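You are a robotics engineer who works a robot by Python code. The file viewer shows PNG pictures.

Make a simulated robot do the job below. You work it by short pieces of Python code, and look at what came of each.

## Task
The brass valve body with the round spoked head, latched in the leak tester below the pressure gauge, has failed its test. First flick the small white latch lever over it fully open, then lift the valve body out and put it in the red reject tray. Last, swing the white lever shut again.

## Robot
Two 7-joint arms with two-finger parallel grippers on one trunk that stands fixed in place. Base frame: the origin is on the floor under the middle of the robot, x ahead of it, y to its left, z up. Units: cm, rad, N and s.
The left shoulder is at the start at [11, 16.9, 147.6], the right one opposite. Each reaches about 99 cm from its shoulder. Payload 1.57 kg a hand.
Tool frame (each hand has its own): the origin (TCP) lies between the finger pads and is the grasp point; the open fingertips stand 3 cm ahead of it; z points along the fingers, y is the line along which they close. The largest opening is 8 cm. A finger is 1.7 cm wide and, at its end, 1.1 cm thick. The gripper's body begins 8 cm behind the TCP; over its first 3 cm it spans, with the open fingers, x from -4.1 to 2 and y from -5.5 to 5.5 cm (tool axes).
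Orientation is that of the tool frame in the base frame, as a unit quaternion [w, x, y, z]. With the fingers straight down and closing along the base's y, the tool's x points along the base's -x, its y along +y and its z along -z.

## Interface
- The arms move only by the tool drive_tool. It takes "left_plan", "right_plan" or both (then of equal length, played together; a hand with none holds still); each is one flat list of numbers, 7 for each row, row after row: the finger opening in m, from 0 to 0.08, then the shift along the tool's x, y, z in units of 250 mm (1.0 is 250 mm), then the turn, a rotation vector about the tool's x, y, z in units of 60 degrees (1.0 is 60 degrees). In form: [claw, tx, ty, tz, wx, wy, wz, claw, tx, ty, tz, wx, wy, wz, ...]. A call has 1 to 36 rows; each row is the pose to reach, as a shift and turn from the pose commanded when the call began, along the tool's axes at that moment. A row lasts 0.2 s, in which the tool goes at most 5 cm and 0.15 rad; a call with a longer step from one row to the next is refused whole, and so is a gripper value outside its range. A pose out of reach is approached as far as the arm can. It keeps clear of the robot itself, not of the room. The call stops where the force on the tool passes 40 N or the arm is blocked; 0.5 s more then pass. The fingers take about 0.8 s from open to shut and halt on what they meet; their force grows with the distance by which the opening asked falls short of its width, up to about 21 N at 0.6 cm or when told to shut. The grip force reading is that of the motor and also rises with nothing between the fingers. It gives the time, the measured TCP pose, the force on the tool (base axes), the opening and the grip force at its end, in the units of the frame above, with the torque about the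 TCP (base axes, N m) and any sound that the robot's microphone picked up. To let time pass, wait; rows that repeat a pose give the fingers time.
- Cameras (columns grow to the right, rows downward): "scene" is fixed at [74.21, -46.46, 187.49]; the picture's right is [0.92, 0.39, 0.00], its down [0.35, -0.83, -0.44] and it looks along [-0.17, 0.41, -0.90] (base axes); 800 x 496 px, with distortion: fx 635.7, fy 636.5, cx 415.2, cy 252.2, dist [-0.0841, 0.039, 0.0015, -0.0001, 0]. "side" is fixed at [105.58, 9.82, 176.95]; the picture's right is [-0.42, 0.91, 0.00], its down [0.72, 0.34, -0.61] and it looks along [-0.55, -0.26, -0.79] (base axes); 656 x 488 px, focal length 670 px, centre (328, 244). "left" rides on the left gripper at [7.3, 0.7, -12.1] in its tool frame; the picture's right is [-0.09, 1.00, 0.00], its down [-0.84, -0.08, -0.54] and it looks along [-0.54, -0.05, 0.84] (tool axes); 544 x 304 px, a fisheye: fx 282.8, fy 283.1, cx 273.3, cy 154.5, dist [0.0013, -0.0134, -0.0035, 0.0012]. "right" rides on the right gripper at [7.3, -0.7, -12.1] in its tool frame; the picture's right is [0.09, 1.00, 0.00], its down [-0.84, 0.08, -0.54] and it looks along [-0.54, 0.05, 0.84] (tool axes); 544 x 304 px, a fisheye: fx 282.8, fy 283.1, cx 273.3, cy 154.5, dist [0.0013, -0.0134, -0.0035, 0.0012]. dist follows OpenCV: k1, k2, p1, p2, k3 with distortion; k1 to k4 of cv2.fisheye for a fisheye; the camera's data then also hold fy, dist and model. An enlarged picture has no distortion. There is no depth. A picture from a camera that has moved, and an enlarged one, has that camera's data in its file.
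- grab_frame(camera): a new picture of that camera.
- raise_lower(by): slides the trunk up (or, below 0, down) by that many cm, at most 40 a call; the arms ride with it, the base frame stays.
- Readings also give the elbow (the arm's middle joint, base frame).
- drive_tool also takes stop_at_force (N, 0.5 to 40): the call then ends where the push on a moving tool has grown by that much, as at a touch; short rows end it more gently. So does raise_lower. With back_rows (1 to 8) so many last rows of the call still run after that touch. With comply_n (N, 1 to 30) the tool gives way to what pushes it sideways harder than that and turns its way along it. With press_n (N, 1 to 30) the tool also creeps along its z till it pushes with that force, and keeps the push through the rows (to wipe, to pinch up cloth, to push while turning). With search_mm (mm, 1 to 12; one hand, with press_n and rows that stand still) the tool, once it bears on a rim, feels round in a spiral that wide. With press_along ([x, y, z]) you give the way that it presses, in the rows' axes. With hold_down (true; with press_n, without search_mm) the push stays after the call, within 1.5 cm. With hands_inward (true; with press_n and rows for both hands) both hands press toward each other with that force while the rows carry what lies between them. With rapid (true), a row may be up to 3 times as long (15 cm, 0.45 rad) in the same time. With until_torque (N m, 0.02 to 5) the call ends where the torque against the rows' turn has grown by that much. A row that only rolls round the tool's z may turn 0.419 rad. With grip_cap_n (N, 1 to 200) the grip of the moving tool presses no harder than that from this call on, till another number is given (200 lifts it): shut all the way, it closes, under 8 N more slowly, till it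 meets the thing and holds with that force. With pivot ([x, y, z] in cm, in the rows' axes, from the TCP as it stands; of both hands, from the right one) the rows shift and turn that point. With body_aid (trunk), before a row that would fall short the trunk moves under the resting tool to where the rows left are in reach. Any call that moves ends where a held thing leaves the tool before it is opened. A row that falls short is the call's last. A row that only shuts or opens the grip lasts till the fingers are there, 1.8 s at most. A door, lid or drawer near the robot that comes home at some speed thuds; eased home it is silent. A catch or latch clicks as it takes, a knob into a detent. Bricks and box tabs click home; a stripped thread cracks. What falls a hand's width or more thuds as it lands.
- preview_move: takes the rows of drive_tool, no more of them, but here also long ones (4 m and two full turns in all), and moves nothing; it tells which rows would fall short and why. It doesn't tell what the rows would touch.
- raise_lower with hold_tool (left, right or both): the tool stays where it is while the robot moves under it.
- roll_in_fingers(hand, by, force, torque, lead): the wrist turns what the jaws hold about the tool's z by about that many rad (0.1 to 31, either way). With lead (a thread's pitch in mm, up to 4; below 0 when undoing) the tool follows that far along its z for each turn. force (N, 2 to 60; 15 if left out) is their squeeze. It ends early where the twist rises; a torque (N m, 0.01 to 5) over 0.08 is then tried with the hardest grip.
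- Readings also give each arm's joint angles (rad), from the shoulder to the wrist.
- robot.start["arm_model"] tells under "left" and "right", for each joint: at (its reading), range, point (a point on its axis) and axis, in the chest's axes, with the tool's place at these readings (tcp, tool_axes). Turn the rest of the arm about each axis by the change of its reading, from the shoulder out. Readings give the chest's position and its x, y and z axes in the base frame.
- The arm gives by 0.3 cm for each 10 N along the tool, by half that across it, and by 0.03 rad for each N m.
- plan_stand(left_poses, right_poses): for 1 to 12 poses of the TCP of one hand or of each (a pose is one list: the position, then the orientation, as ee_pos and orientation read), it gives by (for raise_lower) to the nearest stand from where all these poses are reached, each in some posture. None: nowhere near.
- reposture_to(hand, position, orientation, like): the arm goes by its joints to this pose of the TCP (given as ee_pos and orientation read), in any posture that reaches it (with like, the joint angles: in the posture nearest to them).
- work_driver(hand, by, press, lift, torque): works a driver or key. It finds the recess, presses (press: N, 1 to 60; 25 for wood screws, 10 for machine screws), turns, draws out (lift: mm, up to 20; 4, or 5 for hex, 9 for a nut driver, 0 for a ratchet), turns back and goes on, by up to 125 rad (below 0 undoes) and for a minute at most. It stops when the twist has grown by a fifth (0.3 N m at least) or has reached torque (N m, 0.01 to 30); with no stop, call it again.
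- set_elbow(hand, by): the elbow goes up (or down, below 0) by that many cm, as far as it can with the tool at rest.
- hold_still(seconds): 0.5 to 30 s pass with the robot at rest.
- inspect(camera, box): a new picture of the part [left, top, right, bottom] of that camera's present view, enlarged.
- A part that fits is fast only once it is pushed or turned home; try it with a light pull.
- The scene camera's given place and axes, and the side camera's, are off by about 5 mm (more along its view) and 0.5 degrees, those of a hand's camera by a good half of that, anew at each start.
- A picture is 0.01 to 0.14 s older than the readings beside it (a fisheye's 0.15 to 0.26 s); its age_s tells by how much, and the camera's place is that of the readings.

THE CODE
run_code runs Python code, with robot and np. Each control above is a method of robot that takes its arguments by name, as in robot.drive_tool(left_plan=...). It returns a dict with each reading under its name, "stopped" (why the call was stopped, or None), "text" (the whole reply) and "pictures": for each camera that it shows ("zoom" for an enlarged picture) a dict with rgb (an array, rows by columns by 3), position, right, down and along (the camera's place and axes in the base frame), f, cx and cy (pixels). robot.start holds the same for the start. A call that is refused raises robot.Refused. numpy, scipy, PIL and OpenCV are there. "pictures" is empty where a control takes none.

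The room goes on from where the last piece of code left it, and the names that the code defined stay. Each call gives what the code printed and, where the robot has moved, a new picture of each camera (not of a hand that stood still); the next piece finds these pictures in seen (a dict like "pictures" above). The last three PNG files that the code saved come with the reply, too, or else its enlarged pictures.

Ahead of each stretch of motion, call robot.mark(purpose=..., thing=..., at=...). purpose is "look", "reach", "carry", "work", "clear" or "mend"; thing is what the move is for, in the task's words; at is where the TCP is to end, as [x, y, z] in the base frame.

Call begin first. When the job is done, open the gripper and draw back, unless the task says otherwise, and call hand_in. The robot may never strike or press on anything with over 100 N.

Request:
begin()

```text
The code runs in /workdir/runs/start0.
time: 0.0
left_ee_pos: [71.34, 4.26, 117.92]
left_orientation: [-0.001, 0.0, 1.0, 0.001]
left_ft_force: [0.5, -0.4, 0.1]
left_moment: [-0.04, 0.02, 0.03]
left_width: 7.99
left_grip_force: 0.1
left_joint angles: [-0.108, 0.618, -0.066, 0.012, 0.038, -0.634, 0.246]
left_elbow: [51.96, 9.02, 142.19]
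right_ee_pos: [53.17, -47.5, 121.07]
right_orientation: [-0.001, 0.0, 1.0, 0.001]
right_ft_force: [-0.7, -0.6, -0.8]
right_moment: [0.01, -0.01, -0.06]
right_width: 7.99
right_grip_force: 0.1
right_joint angles: [-0.368, 0.651, 0.611, 0.099, -0.408, -0.689, -1.033]
right_elbow: [42.83, -31.05, 142.8]
trunk travel left (down, up): [-78.9, 10.1]
chest position: [0.5, -0.03, 139.0]
chest axes: [[1.0, 0.0, -0.0035], [0.0, 1.0, 0.0008], [0.0035, -0.0008, 1.0]]
at 0 s; pictures: scene, right, left, side
```

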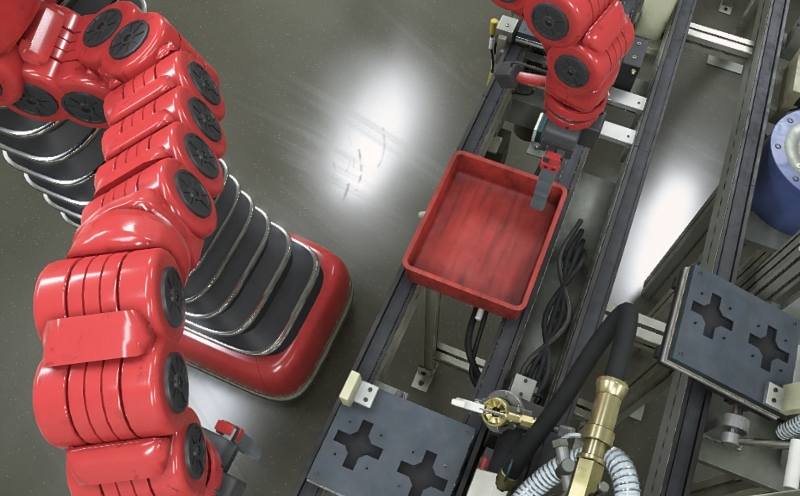

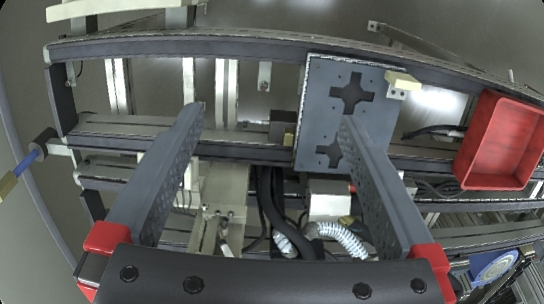

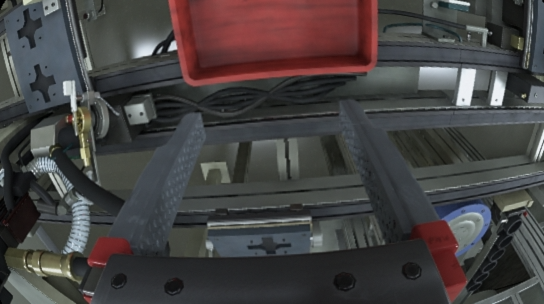

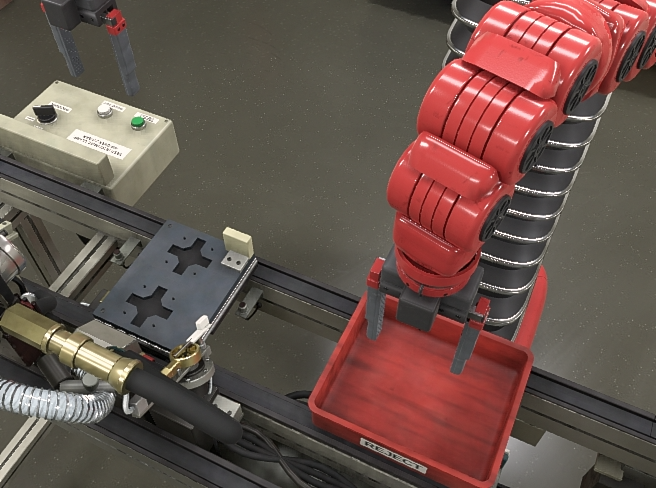

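```python
r1=robot.inspect(camera="scene",box=[430,360,570,470])
r2=robot.inspect(camera="side",box=[140,295,250,405])
r3=robot.inspect(camera="left",box=[40,60,160,180])
print(r1['text']);print(r2['text']);print(r3['text'])
print(robot.start.keys())
print(robot.start['arm_model'])
```

```text
4.44 times; it has an f, cx and cy of its own
4.44 times; it has an f, cx and cy of its own
2.60 times; it has an f, cx and cy of its own
dict_keys(['stopped', 'text', 'time', 'left_ee_pos', 'left_orientation', 'left_ft_force', 'left_moment', 'left_width', 'left_grip_force', 'left_joint angles', 'left_elbow', 'right_ee_pos', 'right_orientation', 'right_ft_force', 'right_moment', 'right_width', 'right_grip_force', 'right_joint angles', 'right_elbow', 'trunk travel left (down, up)', 'chest position', 'chest axes', 'pictures', 'arm_model'])
{'left': {'at': [-0.10734, 0.61837, -0.06615, 0.01204, 0.0384, -0.63321, 0.24679], 'range': [[-2.46091, 2.46091], [-0.41888, 0.64577], [-0.62832, 0.62832], [-0.29671, 0.64577], [-2.86234, 2.86234], [-0.68068, 0.68068], [-3.00197, 3.00197]], 'point': [[10.49, 17.05, 8.58], [19.27, 16.1, -6.47], [30.2, 14.54, -3.2], [51.51, 9.19, 3.68], [56.79, 7.86, 5.57], [70.45, 4.43, 1.03], [70.47, 4.42, -4.97]], 'axis': [[-0.0035, 0.0008, 1.0], [-0.3214, -2.9827, 0.0012], [-0.5646, 0.0616, 1.9177], [-0.9276, -3.8881, -0.1482], [-0.9162, 0.2311, -0.3274], [-0.7328, -2.9091, -0.0024], [-0.0047, 0.0003, 1.0]], 'slides': [False, False, False, False, False, False, False], 'tcp': [70.55, 4.42, -20.47], 'tool_axes': [[-1.0, -0.0001, -0.0047], [-0.0001, 1.0, -0.0003], [0.0047, -0.0003, -1.0]]}, 'right': {'at': [-0.36757, 0.65118, 0.61034, 0.10001, -0.40911, -0.68993, -1.03323], 'range': [[-2.46091, 2.46091], [-0.41888, 0.64577], [-0.62832, 0.62832], [-0.29671, 0.64577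], [-2.86234, 2.86234], [-0.68068, 0.68068], [-3.00197, 3.00197]], 'point': [[10.49, -16.82, 8.61], [18.98, -13.58, -5.97], [29.22, -13.17, -2.03], [42.36, -30.87, 4.1], [44.94, -35.22, 6.88], [52.18, -47.34, 4.0], [52.21, -47.34, -2.0]], 'axis': [[0.0035, -0.0008, -1.0], [1.078, -2.7996, 0.0059], [0.7034, 0.2669, -1.8531], [-2.755, -2.5337, -1.4108], [0.447, -0.754, 0.4813], [-2.5769, -1.536, -0.0133], [0.0056, -0.0007, -1.0]], 'slides': [False, False, False, False, False, False, False], 'tcp': [52.3, -47.35, -17.5], 'tool_axes': [[-1.0, 0.0, -0.0056], [0.0, 1.0, -0.0007], [0.0056, -0.0007, -1.0]]}}
at 0 s; pictures: 002_zoom.png, 003_zoom.png, 004_zoom.png
```

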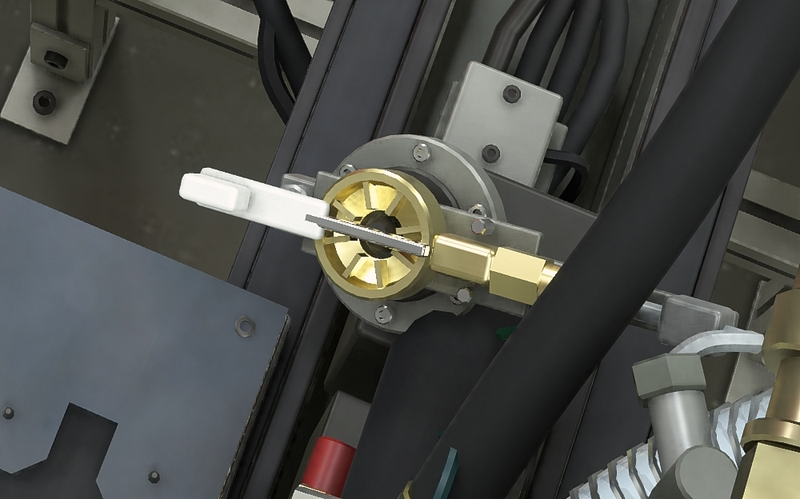

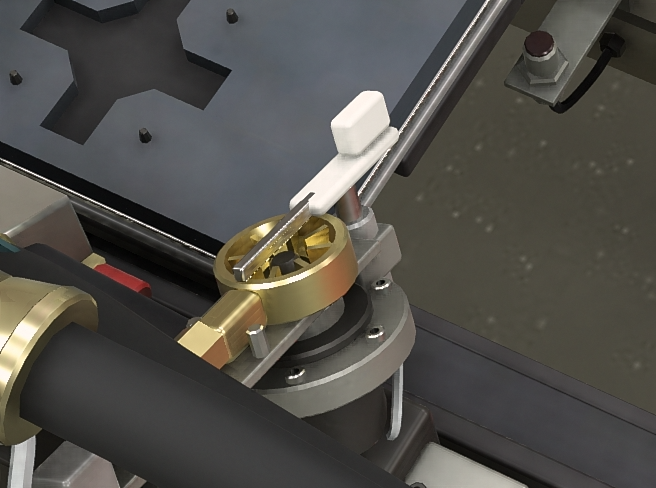

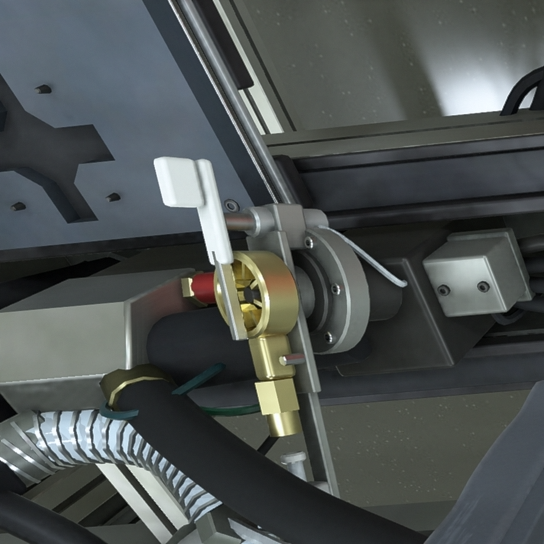

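```python
import cv2, json
from PIL import Image
Z={}
Z['sc1']=r1['pictures']['zoom'];Z['si1']=r2['pictures']['zoom'];Z['l1']=r3['pictures']['zoom']
for k,v in Z.items(): print(k,{a:(b if a!='rgb' else b.shape) for a,b in v.items()})
for k,v in robot.start['pictures'].items(): print(k,{a:(b if a!='rgb' else b.shape) for a,b in v.items()})
Z['sc2']=robot.inspect(camera="scene",box=[445,380,545,442])['pictures']['zoom']
Z['si2']=robot.inspect(camera="side",box=[140,308,245,386])['pictures']['zoom']
Z['l2']=robot.inspect(camera="left",box=[50,72,130,152])['pictures']['zoom']
```

```text
sc1 {'position': array([ 74.21, -46.46, 187.49]), 'right': array([0.9227, 0.3855, 0.    ]), 'down': array([ 0.3462, -0.8288, -0.4395]), 'along': array([-0.1694,  0.4055, -0.8982]), 'f': 2824.2, 'cx': 18.5, 'cy': -479.2, 'age_s': 0.089, 'rgb': (499, 800, 3)}
si1 {'position': array([105.58,   9.82, 176.95]), 'right': array([-0.4243,  0.9055,  0.    ]), 'down': array([ 0.7196,  0.3372, -0.607 ]), 'along': array([-0.5496, -0.2575, -0.7947]), 'f': 2974.1, 'cx': 918.0, 'cy': -226.3, 'age_s': 0.094, 'rgb': (488, 656, 3)}
l1 {'position': array([ 64.19,   5.04, 130.26]), 'right': array([0.0912, 0.9959, 0.0021]), 'down': array([ 0.838 , -0.0779,  0.54  ]), 'along': array([ 0.5379, -0.0475, -0.8416]), 'f': 736.2, 'cx': 856.5, 'cy': 401.0, 'age_s': 0.159, 'rgb': (544, 544, 3)}
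scene {'position': array([ 74.21, -46.46, 187.49]), 'right': array([0.9227, 0.3855, 0.    ]), 'down': array([ 0.3462, -0.8288, -0.4395]), 'along': array([-0.1694,  0.4055, -0.8982]), 'f': 635.7, 'cx': 415.2, 'cy': 252.2, 'fy': 636.5, 'dist': array([-0.0841,  0.039 ,  0.0015, -0.0001,  0.    ]), 'model': 'radial', 'age_s': 0.089, 'rgb': (496, 800, 3)}
right {'position': array([ 45.79, -48.31, 133.17]), 'right': array([-0.093 ,  0.9956,  0.0018]), 'down': array([0.8372, 0.0772, 0.5415]), 'along': array([ 0.5389,  0.0519, -0.8408]), 'f': 282.8, 'cx': 273.3, 'cy': 154.5, 'fy': 283.1, 'dist': array([ 0.0013, -0.0134, -0.0035,  0.0012]), 'model': 'fisheye', 'age_s': 0.255, 'rgb': (304, 544, 3)}
left {'position': array([ 64.19,   5.04, 130.26]), 'right': array([0.0912, 0.9959, 0.0021]), 'down': array([ 0.838 , -0.0779,  0.54  ]), 'along': array([ 0.5379, -0.0475, -0.8416]), 'f': 282.8, 'cx': 273.3, 'cy': 154.5, 'fy': 283.1, 'dist': array([ 0.0013, -0.0134, -0.0035,  0.0012]), 'model': 'fisheye', 'age_s': 0.159, 'rgb': (304, 544, 3)}
side {'position': array([105.58,   9.82, 176.95]), 'right': array([-0.4243,  0.9055,  0.    ]), 'down': array([ 0.7196,  0.3372, -0.607 ]), 'along': array([-0.5496, -0.2575, -0.7947]), 'f': 670.4, 'cx': 328.0, 'cy': 244.0, 'age_s': 0.094, 'rgb': (488, 656, 3)}
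at 0 s; pictures: 005_zoom.png, 006_zoom.png, 007_zoom.png
```

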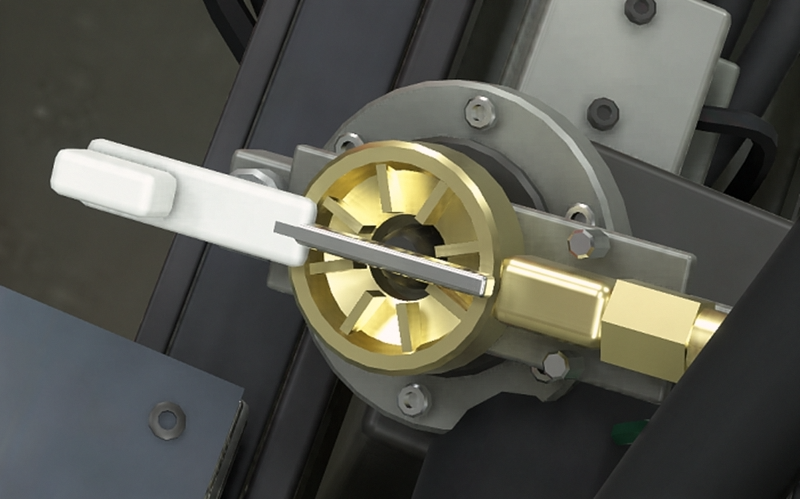

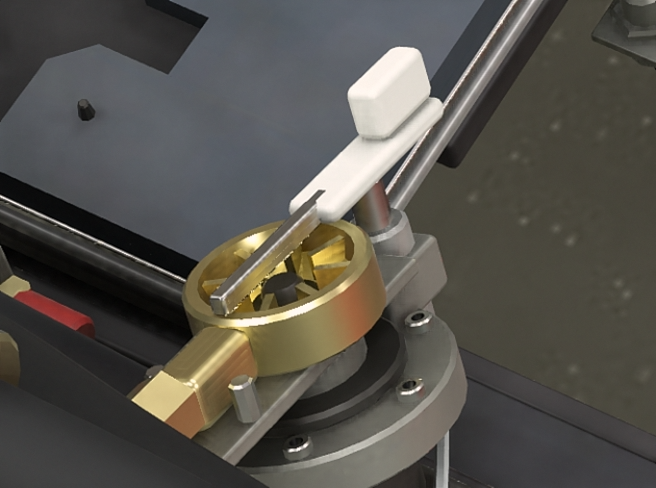

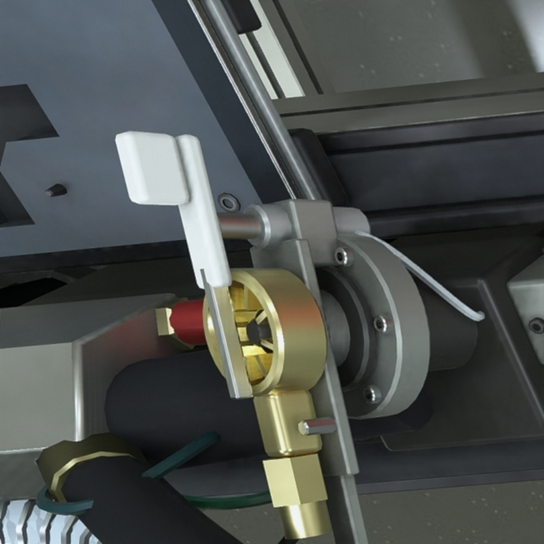

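```python
def ray(p,u,v):
    if 'dist' in p:
        K=np.array([[p['f'],0,p['cx']],[0,p.get('fy',p['f']),p['cy']],[0,0,1]])
        pt=np.array([[[u,v]]],float)
        if p['model']=='fisheye': n=cv2.fisheye.undistortPoints(pt,K,np.array(p['dist']))[0,0]
        else: n=cv2.undistortPoints(pt,K,np.array(p['dist']))[0,0]
    else: n=[(u-p['cx'])/p['f'],(v-p['cy'])/p['f']]
    d=p['along']+n[0]*p['right']+n[1]*p['down']
    return np.array(p['position']),d/np.linalg.norm(d)
def proj(p,X):
    X=np.atleast_2d(np.array(X,float))-p['position']
    c=np.stack([X@p['right'],X@p['down'],X@p['along']],1)
    K=np.array([[p['f'],0,p['cx']],[0,p.get('fy',p['f']),p['cy']],[0,0,1]])
    if 'dist' in p:
        if p['model']=='fisheye': return cv2.fisheye.projectPoints(c[None],np.zeros(3),np.zeros(3),K,np.array(p['dist']))[0][0]
        return cv2.projectPoints(c,np.zeros(3),np.zeros(3),K,np.array(p['dist']))[0][:,0]
    return c[:,:2]/c[:,2:]*p['f']+[p['cx'],p['cy']]
def tri(obs):
    A=np.zeros((3,3));b=np.zeros(3);R=[]
    for k,u,v in obs:
        o,d=ray(Z[k] if isinstance(k,str) else k,u,v);M=np.eye(3)-np.outer(d,d);A+=M;b+=M@o;R.append((o,M))
    X=np.linalg.solve(A,b)
    return X.round(2),[round(float(np.linalg.norm(M@(X-o))),2) for o,M in R]
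def onz(k,u,v,z):
    o,d=ray(Z[k] if isinstance(k,str) else k,u,v);return (o+d*(z-o[2])/d[2]).round(2)
P={
'blade tip top':[('sc2',484,284),('si2',217,297),('l2',235,396)],
'blade root top':[('sc2',275,227),('si2',321,190),('l2',202,269)],
'tab top center':[('sc2',102,180),('si2',383,73),('l2',125,167)],
'pin +y top':[('sc2',582,244),('si2',240,382),('l2',302,427)],
'bolt +y':[('sc2',479,111),('si2',410,385),('l2',380,324)],
'bolt +y-x':[('sc2',347,143),('si2',417,318),('l2',342,256)],
'bolt +y+x':[('sc2',581,214),('si2',297,443),('l2',371,393)],
'hub':[('sc2',405,253),('si2',281,281),('l2',252,333)],
}
for k,v in P.items(): print(k,tri(v),tri(v[:2]),tri([v[0],v[2]]))
```

```text
blade tip top (array([ 77.78, -25.05, 100.24]), [0.95, 0.67, 0.43]) (array([ 78.07, -25.03, 101.26]), [0.7, 0.7]) (array([ 78.2 , -25.2 ,  99.62]), [0.58, 0.58])
blade root top (array([ 74.12, -25.14,  98.73]), [0.96, 0.65, 0.44]) (array([ 74.47, -25.13,  99.74]), [0.71, 0.71]) (array([ 74.49, -25.28,  98.1 ]), [0.61, 0.61])
tab top center (array([ 71.  , -25.54,  98.7 ]), [0.98, 0.56, 0.49]) (array([ 71.41, -25.5 ,  99.6 ]), [0.69, 0.69]) (array([ 71.29, -25.68,  98.19]), [0.68, 0.68])
pin +y top (array([ 79.13, -23.69, 100.04]), [0.95, 0.67, 0.41]) (array([ 79.4 , -23.69, 101.04]), [0.71, 0.71]) (array([ 79.58, -23.85,  99.4 ]), [0.56, 0.56])
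bolt +y (array([ 76.82, -21.49,  97.56]), [0.96, 0.68, 0.43]) (array([ 77.12, -21.53,  98.63]), [0.71, 0.71]) (array([ 77.25, -21.61,  96.83]), [0.57, 0.57])
bolt +y-x (array([ 74.87, -22.64,  96.26]), [0.93, 0.63, 0.46]) (array([ 75.22, -22.68,  97.38]), [0.66, 0.66]) (array([ 75.23, -22.73,  95.56]), [0.59, 0.59])
bolt +y+x (array([ 79.08, -22.69,  97.98]), [0.95, 0.68, 0.45]) (array([ 79.37, -22.72,  99.13]), [0.69, 0.69]) (array([ 79.54, -22.79,  97.26]), [0.57, 0.57])
hub (array([ 76.35, -24.72,  98.77]), [1.0, 0.66, 0.46]) (array([ 76.69, -24.7 ,  99.84]), [0.72, 0.72]) (array([ 76.75, -24.86,  98.13]), [0.64, 0.64])
at 0 s; pictures: none, as the robot has not moved
```

```python
Z['sc3']=robot.inspect(camera="scene",box=[380,280,720,496])['pictures']['zoom']
Z['si3']=robot.inspect(camera="side",box=[0,220,330,470])['pictures']['zoom']
Z['l3']=robot.inspect(camera="left",box=[0,60,200,304])['pictures']['zoom']
```

```text
at 0 s; pictures: 008_zoom.png, 009_zoom.png, 010_zoom.png
```

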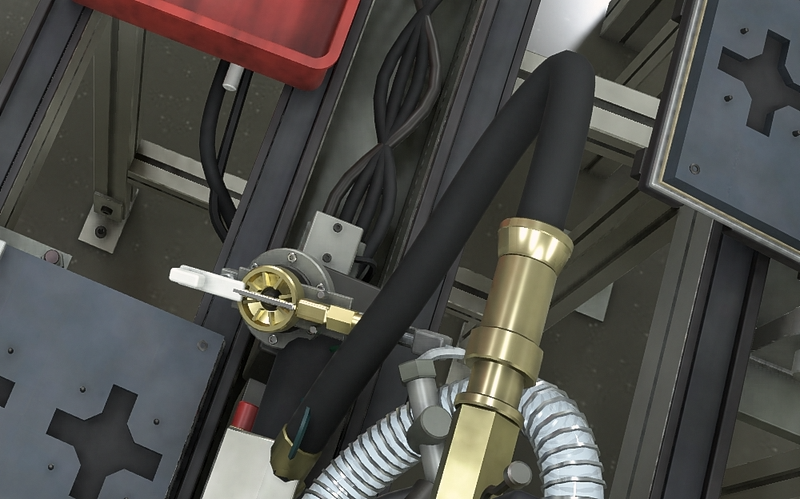

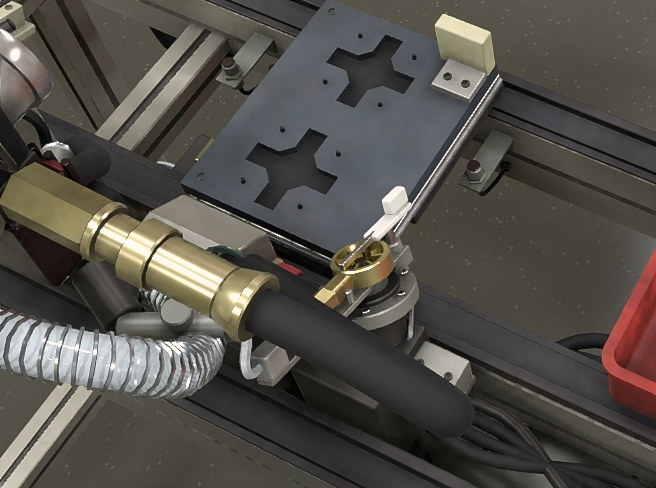

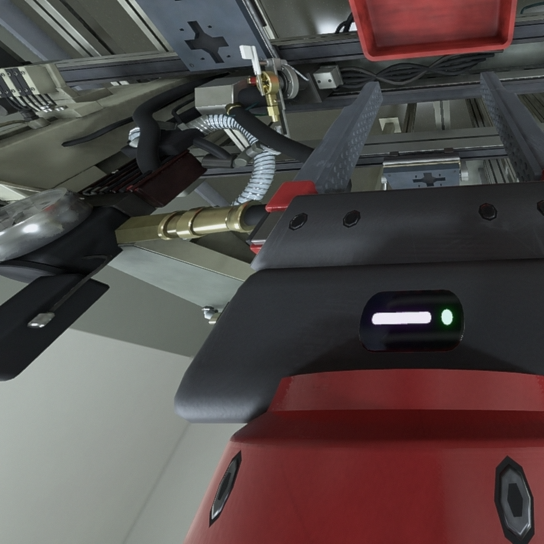

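```python
Z['siL']=robot.inspect(camera="side",box=[345,250,515,390])['pictures']['zoom']
Z['siR']=robot.inspect(camera="side",box=[25,0,175,112])['pictures']['zoom']
Z['scL']=robot.inspect(camera="scene",box=[480,110,640,220])['pictures']['zoom']
```

```text
at 0 s; pictures: 011_zoom.png, 012_zoom.png, 013_zoom.png
```

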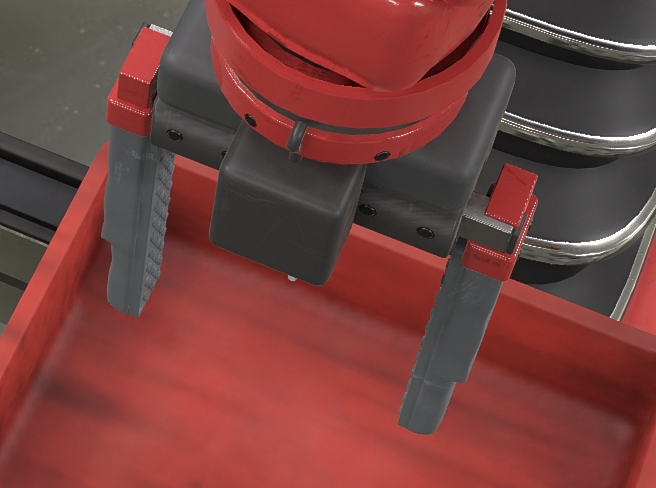

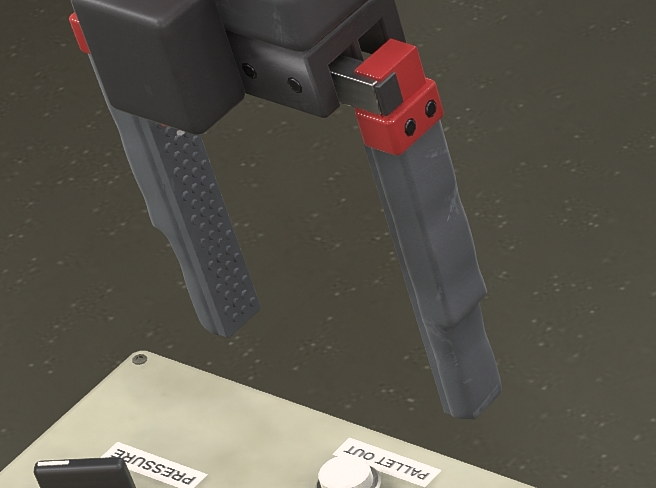

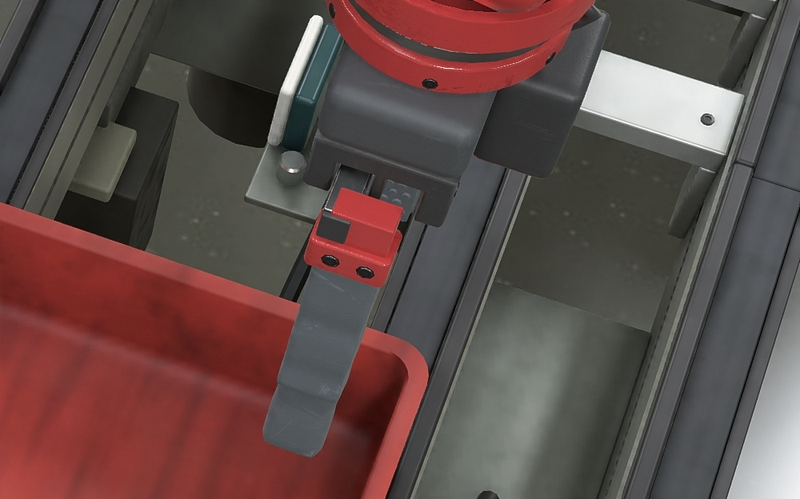

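```python
Z['scR']=robot.inspect(camera="scene",box=[190,410,310,490])['pictures']['zoom']
Z['lF']=robot.inspect(camera="left",box=[150,70,400,200])['pictures']['zoom']
Z['rF']=robot.inspect(camera="right",box=[150,70,400,200])['pictures']['zoom']
```

```text
at 0 s; pictures: 014_zoom.png, 015_zoom.png, 016_zoom.png
```

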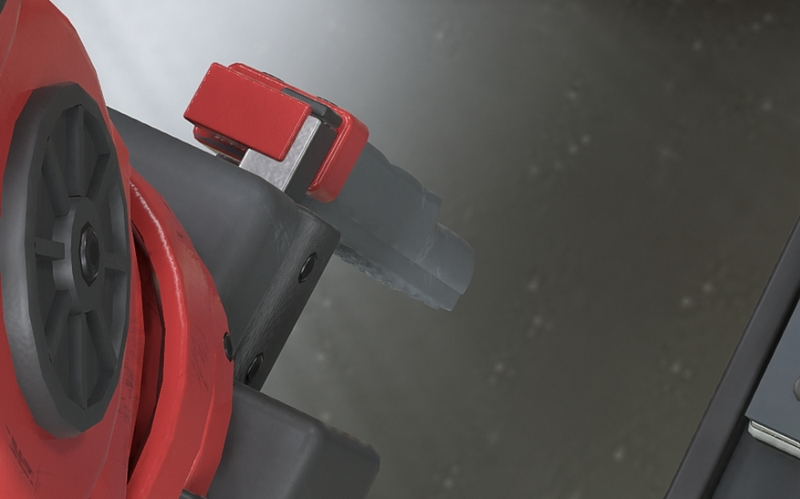

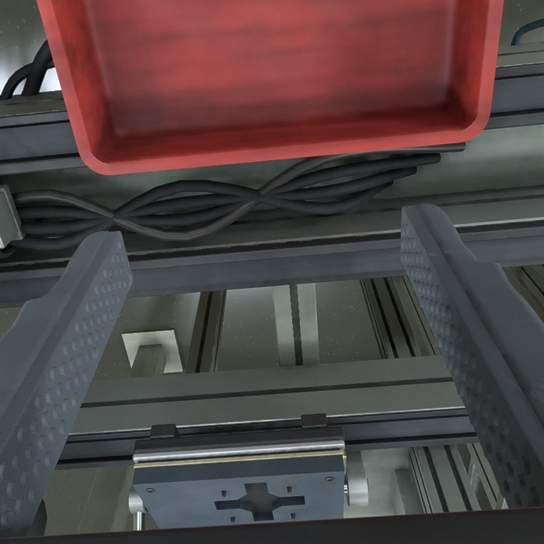

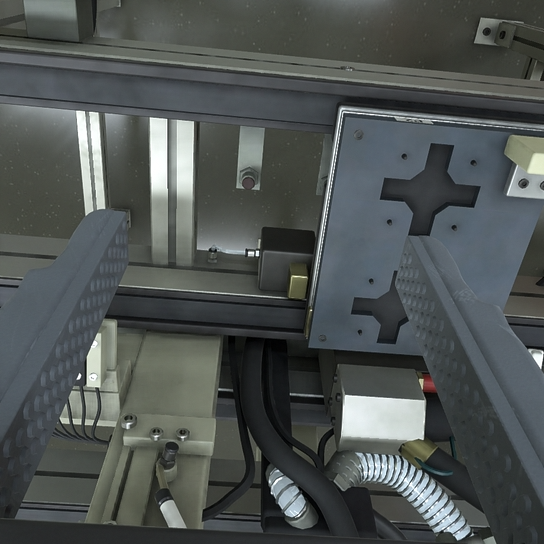

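```python
Z['scP']=robot.inspect(camera="scene",box=[295,365,495,496])['pictures']['zoom']
Z['siP']=robot.inspect(camera="side",box=[85,215,270,355])['pictures']['zoom']
Z['rP']=robot.inspect(camera="right",box=[285,45,435,195])['pictures']['zoom']
```

```text
at 0 s; pictures: 017_zoom.png, 018_zoom.png, 019_zoom.png
```

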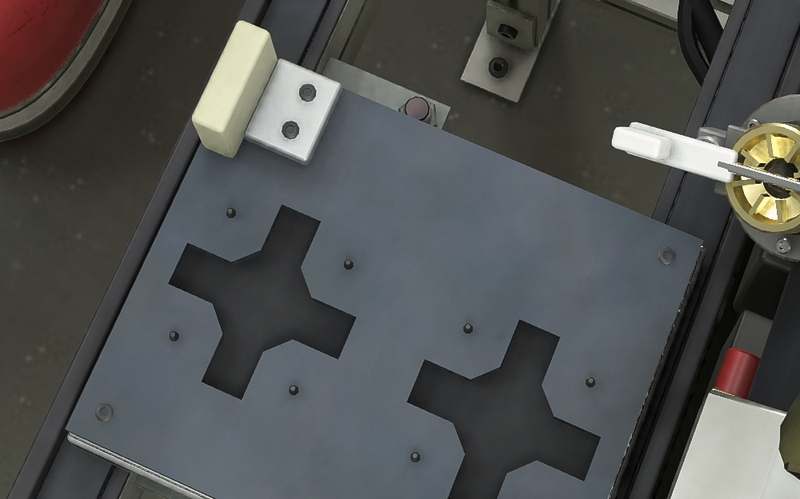

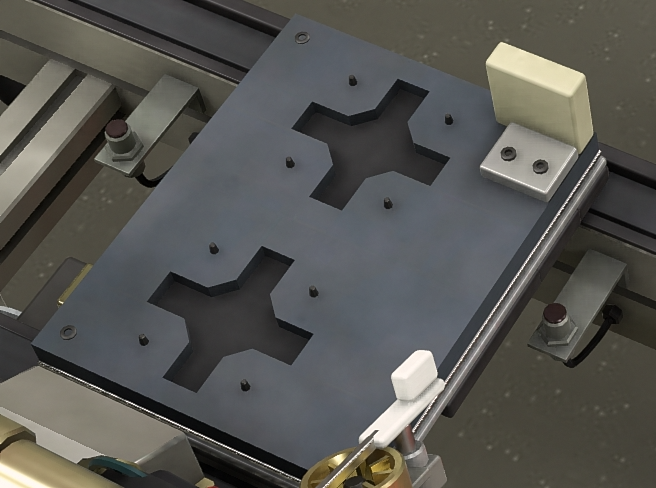

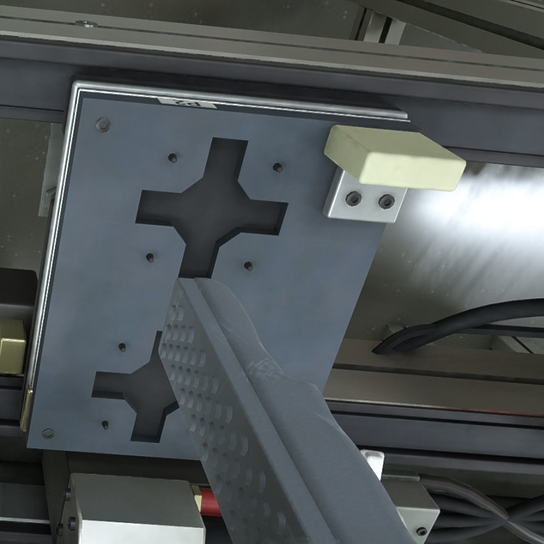

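```python
Z['lP']=robot.inspect(camera="left",box=[0,0,110,125])['pictures']['zoom']
Z['rT']=robot.inspect(camera="right",box=[280,140,440,280])['pictures']['zoom']
```

```text
at 0 s; pictures: 020_zoom.png, 021_zoom.png
```

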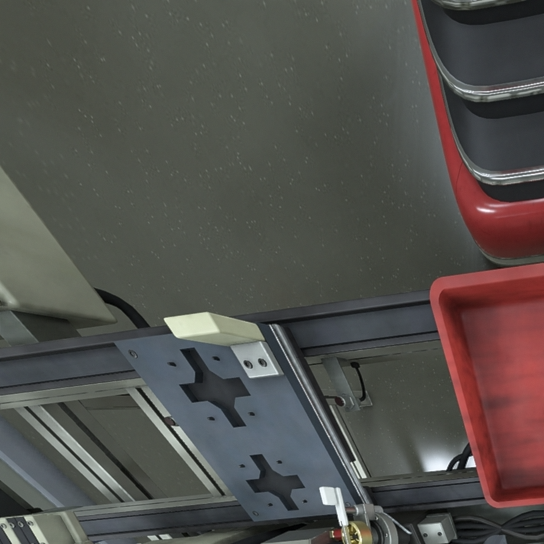

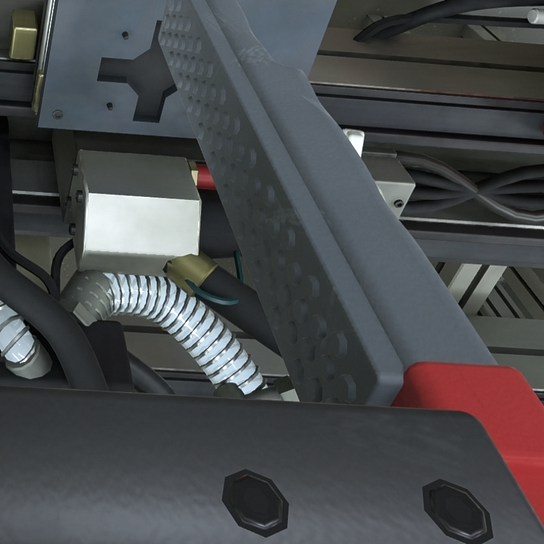

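```python
from scipy.spatial.transform import Rotation as Rot
def Rq(q): return Rot.from_quat([q[1],q[2],q[3],q[0]]).as_matrix()
def qR(R):
    q=Rot.from_matrix(R).as_quat();return [q[3],q[0],q[1],q[2]]
S=robot.start
def fingerlines(pos,R,w):
    L=[]
    for s in (-1,1):
        c=[[-.85,s*w/2,3],[.85,s*w/2,3],[.85,s*(w/2+1.1),3],[-.85,s*(w/2+1.1),3]]
        for i in range(4): L.append([c[i],c[(i+1)%4]])
        L.append([[-.85,s*w/2,3],[-.85,s*w/2,-5]]);L.append([[.85,s*w/2,3],[.85,s*w/2,-5]])
    return [np.array(l)@R.T+pos for l in L]
def draw(p,lines,name=None,col=(0,255,0),img=None):
    im=p['rgb'].copy() if img is None else img
    for l in lines:
        if np.any((np.array(l)-p['position'])@p['along']<0.5): continue
        uv=proj(p,l)
        if np.abs(uv).max()>1e5: continue
        cv2.polylines(im,[(uv*16).round().astype(np.int32)],False,col,1,cv2.LINE_AA,4)
    if name: Image.fromarray(im).save(name)
    return im
FL=fingerlines(np.array(S['left_ee_pos']),Rq(S['left_orientation']),8)+fingerlines(np.array(S['right_ee_pos']),Rq(S['right_orientation']),8)
Image.fromarray(np.hstack([draw(Z[k],FL) for k in ('siL','siR')])).save('a.png')
Image.fromarray(np.hstack([draw(Z[k],FL) for k in ('scL','scR')])).save('b.png')
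Image.fromarray(np.hstack([draw(Z[k],FL) for k in ('lF','rF')])).save('c.png')
```

```text
at 0 s; pictures: a.png, b.png, c.png
```

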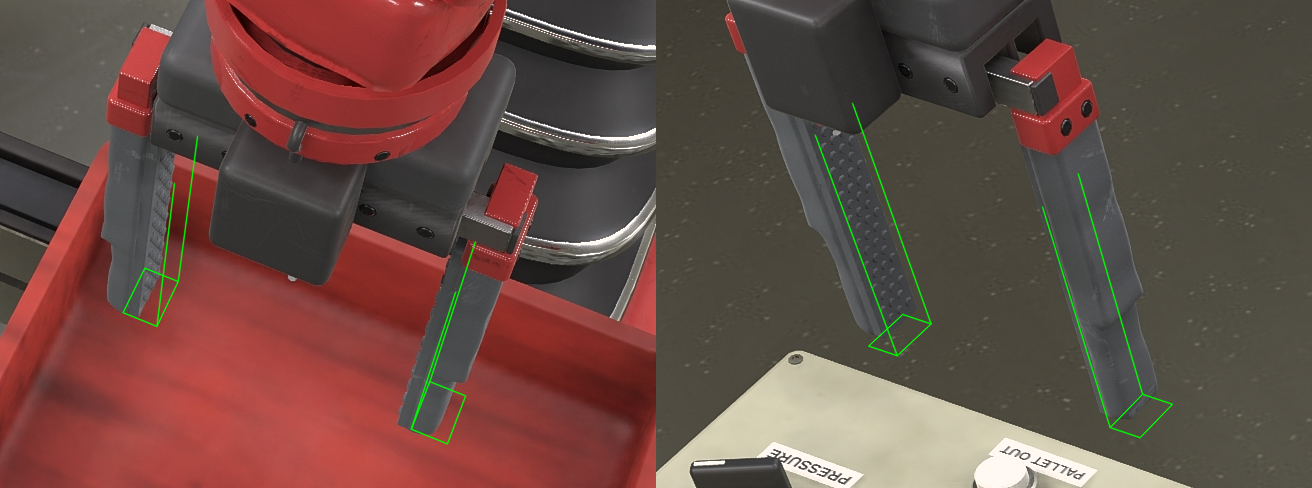

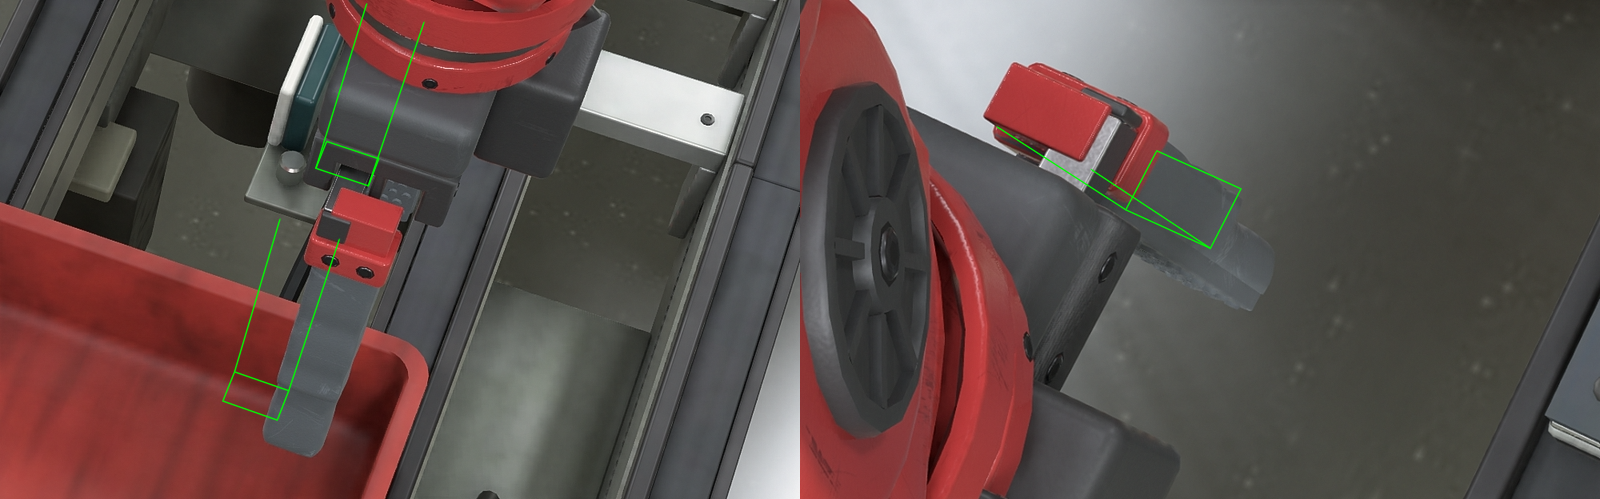

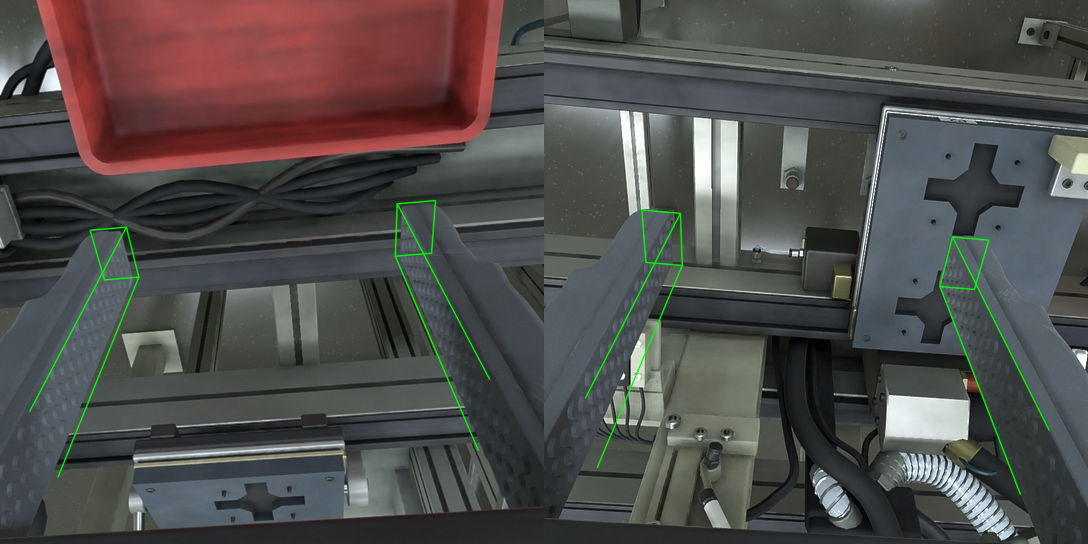

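```python
from scipy.optimize import least_squares
def camof(k): return 'scene' if k.startswith('sc') else 'side' if k.startswith('si') else 'left' if k[0]=='l' else 'right'
F=dict(P)
F.update({
'A':[('scP',104,411),('siP',302,38),('rP',102,124),('lP',133,354)],
'B':[('siP',68,332),('rP',48,433),('lP',255,513)],
'C':[('sc2',167,420),('l2',228,202)],
'b1':[('scP',290,130),('siP',508,153),('rP',353,198),('lP',248,364)],
'b2':[('scP',307,92),('siP',540,166),('rP',386,201),('lP',262,362)],
'c1':[('scP',281,205),('siP',450,157),('rP',289,203)],
'c2':[('scP',321,222),('siP',431,186),('rP',279,235)],
'c3':[('scP',187,243),('siP',430,92),('rP',248,139)],
'c4':[('scP',168,285),('siP',397,79),('rP',212,137)],
'c5':[('scP',201,381),('siP',312,102),('rP',142,190)],
'c6':[('scP',241,399),('siP',291,128),('rP',134,223)],
'c7':[('scP',356,317),('siP',341,210)],
'c8':[('scP',339,359),('siP',308,197)],
'd1':[('scP',519,320),('siP',313,334),('l1',93,124)],
'd2':[('scP',560,337),('siP',292,365),('l1',114,160)],
'd3':[('scP',424,359),('siP',295,260)],
'd4':[('scP',407,402),('siP',262,246)],
'd5':[('scP',601,437),('siP',197,393),('rP',159,442),('l1',97,220)],
'd6':[('scP',584,481),('siP',163,378),('rP',131,440),('l1',67,222)],
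'd7':[('siP',170,272),('rP',96,372)],
'd8':[('siP',147,301),('rP',91,396)],
'box1':[('sc1',511,93),('l1',484,286)],
'box2':[('sc1',490,153),('l1',443,290)],
})
del F['tab top center']; del F['hub']
pl,Rl=np.array(S['left_ee_pos']),Rq(S['left_orientation']);pr,Rr=np.array(S['right_ee_pos']),Rq(S['right_orientation'])
# (pic,u,v,pos,R,sx(tool),sy,extra,width)
G=[('siL',139,317,pl,Rl,-1,-1,0,8),('siL',398,423,pl,Rl,-1,1,0,8),('siR',226,337,pr,Rr,-1,-1,0,8),('siR',260,309,pr,Rr,1,-1,0,8),('siR',444,411,pr,Rr,-1,1,0,8),
('scL',289,452,pl,Rl,0,-1,0.95,8),('scR',452,311,pr,Rr,-1,1,0,8),
('lF',121,231,pl,Rl,1,-1,0,8),('lF',132,279,pl,Rl,-1,-1,0,8),('lF',402,207,pl,Rl,1,1,0,8),('lF',400,258,pl,Rl,-1,1,0,8),
('rF',126,211,pr,Rr,1,-1,0,8),('rF',128,262,pr,Rr,-1,-1,0,8),('rF',406,236,pr,Rr,1,1,0,8),('rF',395,287,pr,Rr,-1,1,0,8)]
CAMS=['scene','side','left','right']
def corr(p,c):
    M=np.stack([p['right'],p['down'],p['along']],1)
    U,_,Vt=np.linalg.svd(M);M=U@Vt
    q=dict(p);q['position']=p['position']+M@c[:3];M2=M@Rot.from_rotvec(c[3:]).as_matrix()
    q['right'],q['down'],q['along']=M2.T;return q
def solveBA(F,G):
    names=list(F);X0=np.array([tri(F[n])[0] for n in names])
    used=set(o[0] for n in names for o in F[n])|set(g[0] for g in G)
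    def res(x,show=False):
        C={c:x[6*i:6*i+6] for i,c in enumerate(CAMS)};fp=x[24:27];X=x[27:].reshape(-1,3)
        Q={k:corr(Z[k],C[camof(k)]) for k in used};r=[]
        for n,Xi in zip(names,X):
            for k,u,v in F[n]:
                e=proj(Q[k],Xi)[0]-[u,v];r+=list(e/1.2)
                if show and np.abs(e).max()>2: print(n,k,e.round(1))
        for k,u,v,p,R,sx,sy,ex,w in G:
            e=proj(Q[k],p+R@[sx*(0.85+fp[0]),sy*(w/2+fp[1]+ex),3+fp[2]])[0]-[u,v];r+=list(e/(3 if k[0]=='s' else 2))
            if show: print(k,e.round(1))
        for c in CAMS:
            s=1 if c[0]=='s' else 0.6
            r+=list(C[c]/(s*np.array([.5,.5,.8,.009,.009,.009])))
        r+=list(fp/0.08)
        return np.array(r)
    s=least_squares(res,np.r_[np.zeros(27),X0.ravel()],loss='soft_l1',f_scale=2,x_scale='jac')
    res(s.x,True)
    return {c:s.x[6*i:6*i+6] for i,c in enumerate(CAMS)},s.x[24:27],dict(zip(names,s.x[27:].reshape(-1,3)))
C,fp,XX=solveBA(F,G)
for c in C: print(c,C[c][:3].round(2),np.degrees(C[c][3:]).round(2))
print(fp)
for n in XX: print(n,XX[n].round(2))
```

```text
bolt +y-x si2 [ 3.2 -0.8]
siL [-2.  -0.2]
siL [-1.4  0.6]
siR [1.  0.4]
siR [ 0.1 -1.8]
siR [0.2 1.2]
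scL [-0.7 -3.5]
scR [ 0.7 -0.1]
lF [ 0.2 -0.4]
lF [1.5 0.1]
lF [-0.5 -0.1]
lF [-0.6 -0.2]
rF [-0.8  1.1]
rF [-0.2  0.9]
rF [0.9 0.1]
rF [-0.2 -2.5]
scene [-0.47 -0.5   0.47] [ 0.48 -0.38 -0.09]
side [0.4  0.4  0.17] [ 0.11  0.04 -0.4 ]
left [ 0.03 -0.1   0.2 ] [ 0.02 -0.07 -0.08]
right [0.16 0.02 0.19] [0.   0.   0.08]
[-0.0318336   0.08996674 -0.01831083]
blade tip top [ 77.21 -24.3  100.47]
blade root top [ 73.58 -24.41  98.98]
pin +y top [ 78.55 -22.94 100.28]
bolt +y [ 76.23 -20.77  97.86]
bolt +y-x [ 74.3  -21.91  96.58]
bolt +y+x [ 78.49 -21.94  98.3 ]
A [ 55.6  -40.77  93.72]
B [ 72.98 -40.78  93.69]
C [ 72.98 -27.18  93.7 ]
b1 [ 57.69 -28.6   94.6 ]
b2 [ 57.68 -27.    94.61]
c1 [ 58.46 -31.2   93.75]
c2 [ 60.14 -31.17  93.67]
c3 [ 55.69 -33.94  93.62]
c4 [ 55.73 -35.65  93.67]
c5 [ 58.48 -38.35  93.71]
c6 [ 60.14 -38.37  93.73]
c7 [ 62.9  -33.95  93.73]
c8 [ 62.94 -35.6   93.74]
d1 [ 68.66 -31.61  93.62]
d2 [ 70.32 -31.57  93.69]
d3 [ 65.89 -34.34  93.64]
d4 [ 65.91 -36.    93.65]
d5 [ 73.08 -34.33  93.67]
d6 [ 73.07 -35.99  93.63]
d7 [ 68.71 -38.74  93.69]
d8 [ 70.3  -38.76  93.66]
box1 [ 78.52 -16.4   93.27]
box2 [ 78.51 -18.63  93.35]
at 0 s; pictures: none, as the robot has not moved
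```

```python
Z0=dict(Z)
ZC={k:corr(v,C[camof(k)]) for k,v in Z.items()}
def T(*obs): return tri([(ZC[k],u,v) for k,u,v in obs])
def insp(name,cam,box):
    p=robot.inspect(camera=cam,box=box)['pictures']['zoom'];Z[name]=p;ZC[name]=corr(p,C[cam]);return ZC[name]
for c,k in (('scene','sc0'),('side','si0'),('left','l0'),('right','r0')):
    Z[k]=S['pictures'][c];ZC[k]=corr(Z[k],C[c])
def up(k,box,s,name):
    im=ZC[k]['rgb'][box[1]:box[3],box[0]:box[2]]
    im=cv2.resize(im,None,fx=s,fy=s,interpolation=cv2.INTER_CUBIC)
    for u in range((box[0]//20+1)*20,box[2],20):
        x=int((u-box[0]+.5)*s);cv2.line(im,(x,0),(x,8),(255,255,0),1);cv2.putText(im,str(u),(x-12,20),0,0.4,(255,255,0),1)
    for v in range((box[1]//20+1)*20,box[3],20):
        y=int((v-box[1]+.5)*s);cv2.line(im,(0,y),(8,y),(255,255,0),1);cv2.putText(im,str(v),(10,y+4),0,0.4,(255,255,0),1)
    Image.fromarray(im).save(name)
print('tab top -x+y',T(('sc2',62,151),('si2',416,49),('l2',119,133)))
print('tab top +x+y',T(('sc2',154,176),('si2',374,101),('l2',133,202)))
print('tab top +x-y',T(('sc2',143,215),('si2',349,91)))
print('tab bottom +x+y',T(('sc2',177,178),('si2',385,139),('l2',188,202)))
print('bar top -x +y',T(('sc2',94,140),('si2',438,99),('l2',188,136)))
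print('bar top +x +y',T(('sc2',312,198),('si2',330,214),('l2',218,285)))
print('hex corner a',T(('sc2',617,280),('si2',198,398),('l2',292,459)))
print('hex corner b',T(('sc2',700,302),('si2',168,420),('l2',303,504)))
print('pin -y',T(('sc2',554,366),('si2',157,372)))
print('post',T(('si2',371,205),('l2',240,226)))
u=XX['blade tip top']-XX['blade root top'];print(u/np.linalg.norm(u),np.degrees(np.arctan2(u[2],u[0])))
u=XX['bolt +y+x']-XX['bolt +y-x'];print(u/np.linalg.norm(u),np.degrees(np.arctan2(u[2],u[0])))
n=np.cross(XX['bolt +y+x']-XX['bolt +y-x'],XX['bolt +y']-XX['bolt +y-x']);print(n/np.linalg.norm(n))
up('sc2',[30,110,400,330],3,'a.png');up('si2',[170,30,480,330],3,'b.png');up('l2',[100,110,400,544],2,'c.png')
```

```text
tab top -x+y (array([ 69.62, -24.58,  98.79]), [0.03, 0.07, 0.09])
tab top +x+y (array([ 71.35, -24.51,  99.51]), [0.04, 0.2, 0.18])
tab top +x-y (array([ 71.35, -25.12,  99.1 ]), [0.03, 0.03])
tab bottom +x+y (array([ 71.7 , -24.12,  98.44]), [0.02, 0.04, 0.03])
bar top -x +y (array([ 70.03, -23.88,  97.59]), [0.02, 0.06, 0.05])
bar top +x +y (array([ 74.04, -23.8 ,  99.34]), [0.05, 0.08, 0.06])
hex corner a (array([ 79.33, -23.37, 100.73]), [0.07, 0.08, 0.07])
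hex corner b (array([ 80.52, -23.27, 101.53]), [0.2, 0.24, 0.13])
pin -y (array([ 78.82, -24.9 ,  99.51]), [0.02, 0.02])
post (array([ 72.82, -23.9 ,  97.46]), [0.02, 0.02])
[0.92399895 0.02720493 0.38142604] 22.43079666332915
[ 0.92561655 -0.00651776  0.37840655] 22.235513350595898
[-0.35490183 -0.36221882  0.86188295]
at 0 s; pictures: a.png, b.png, c.png
```

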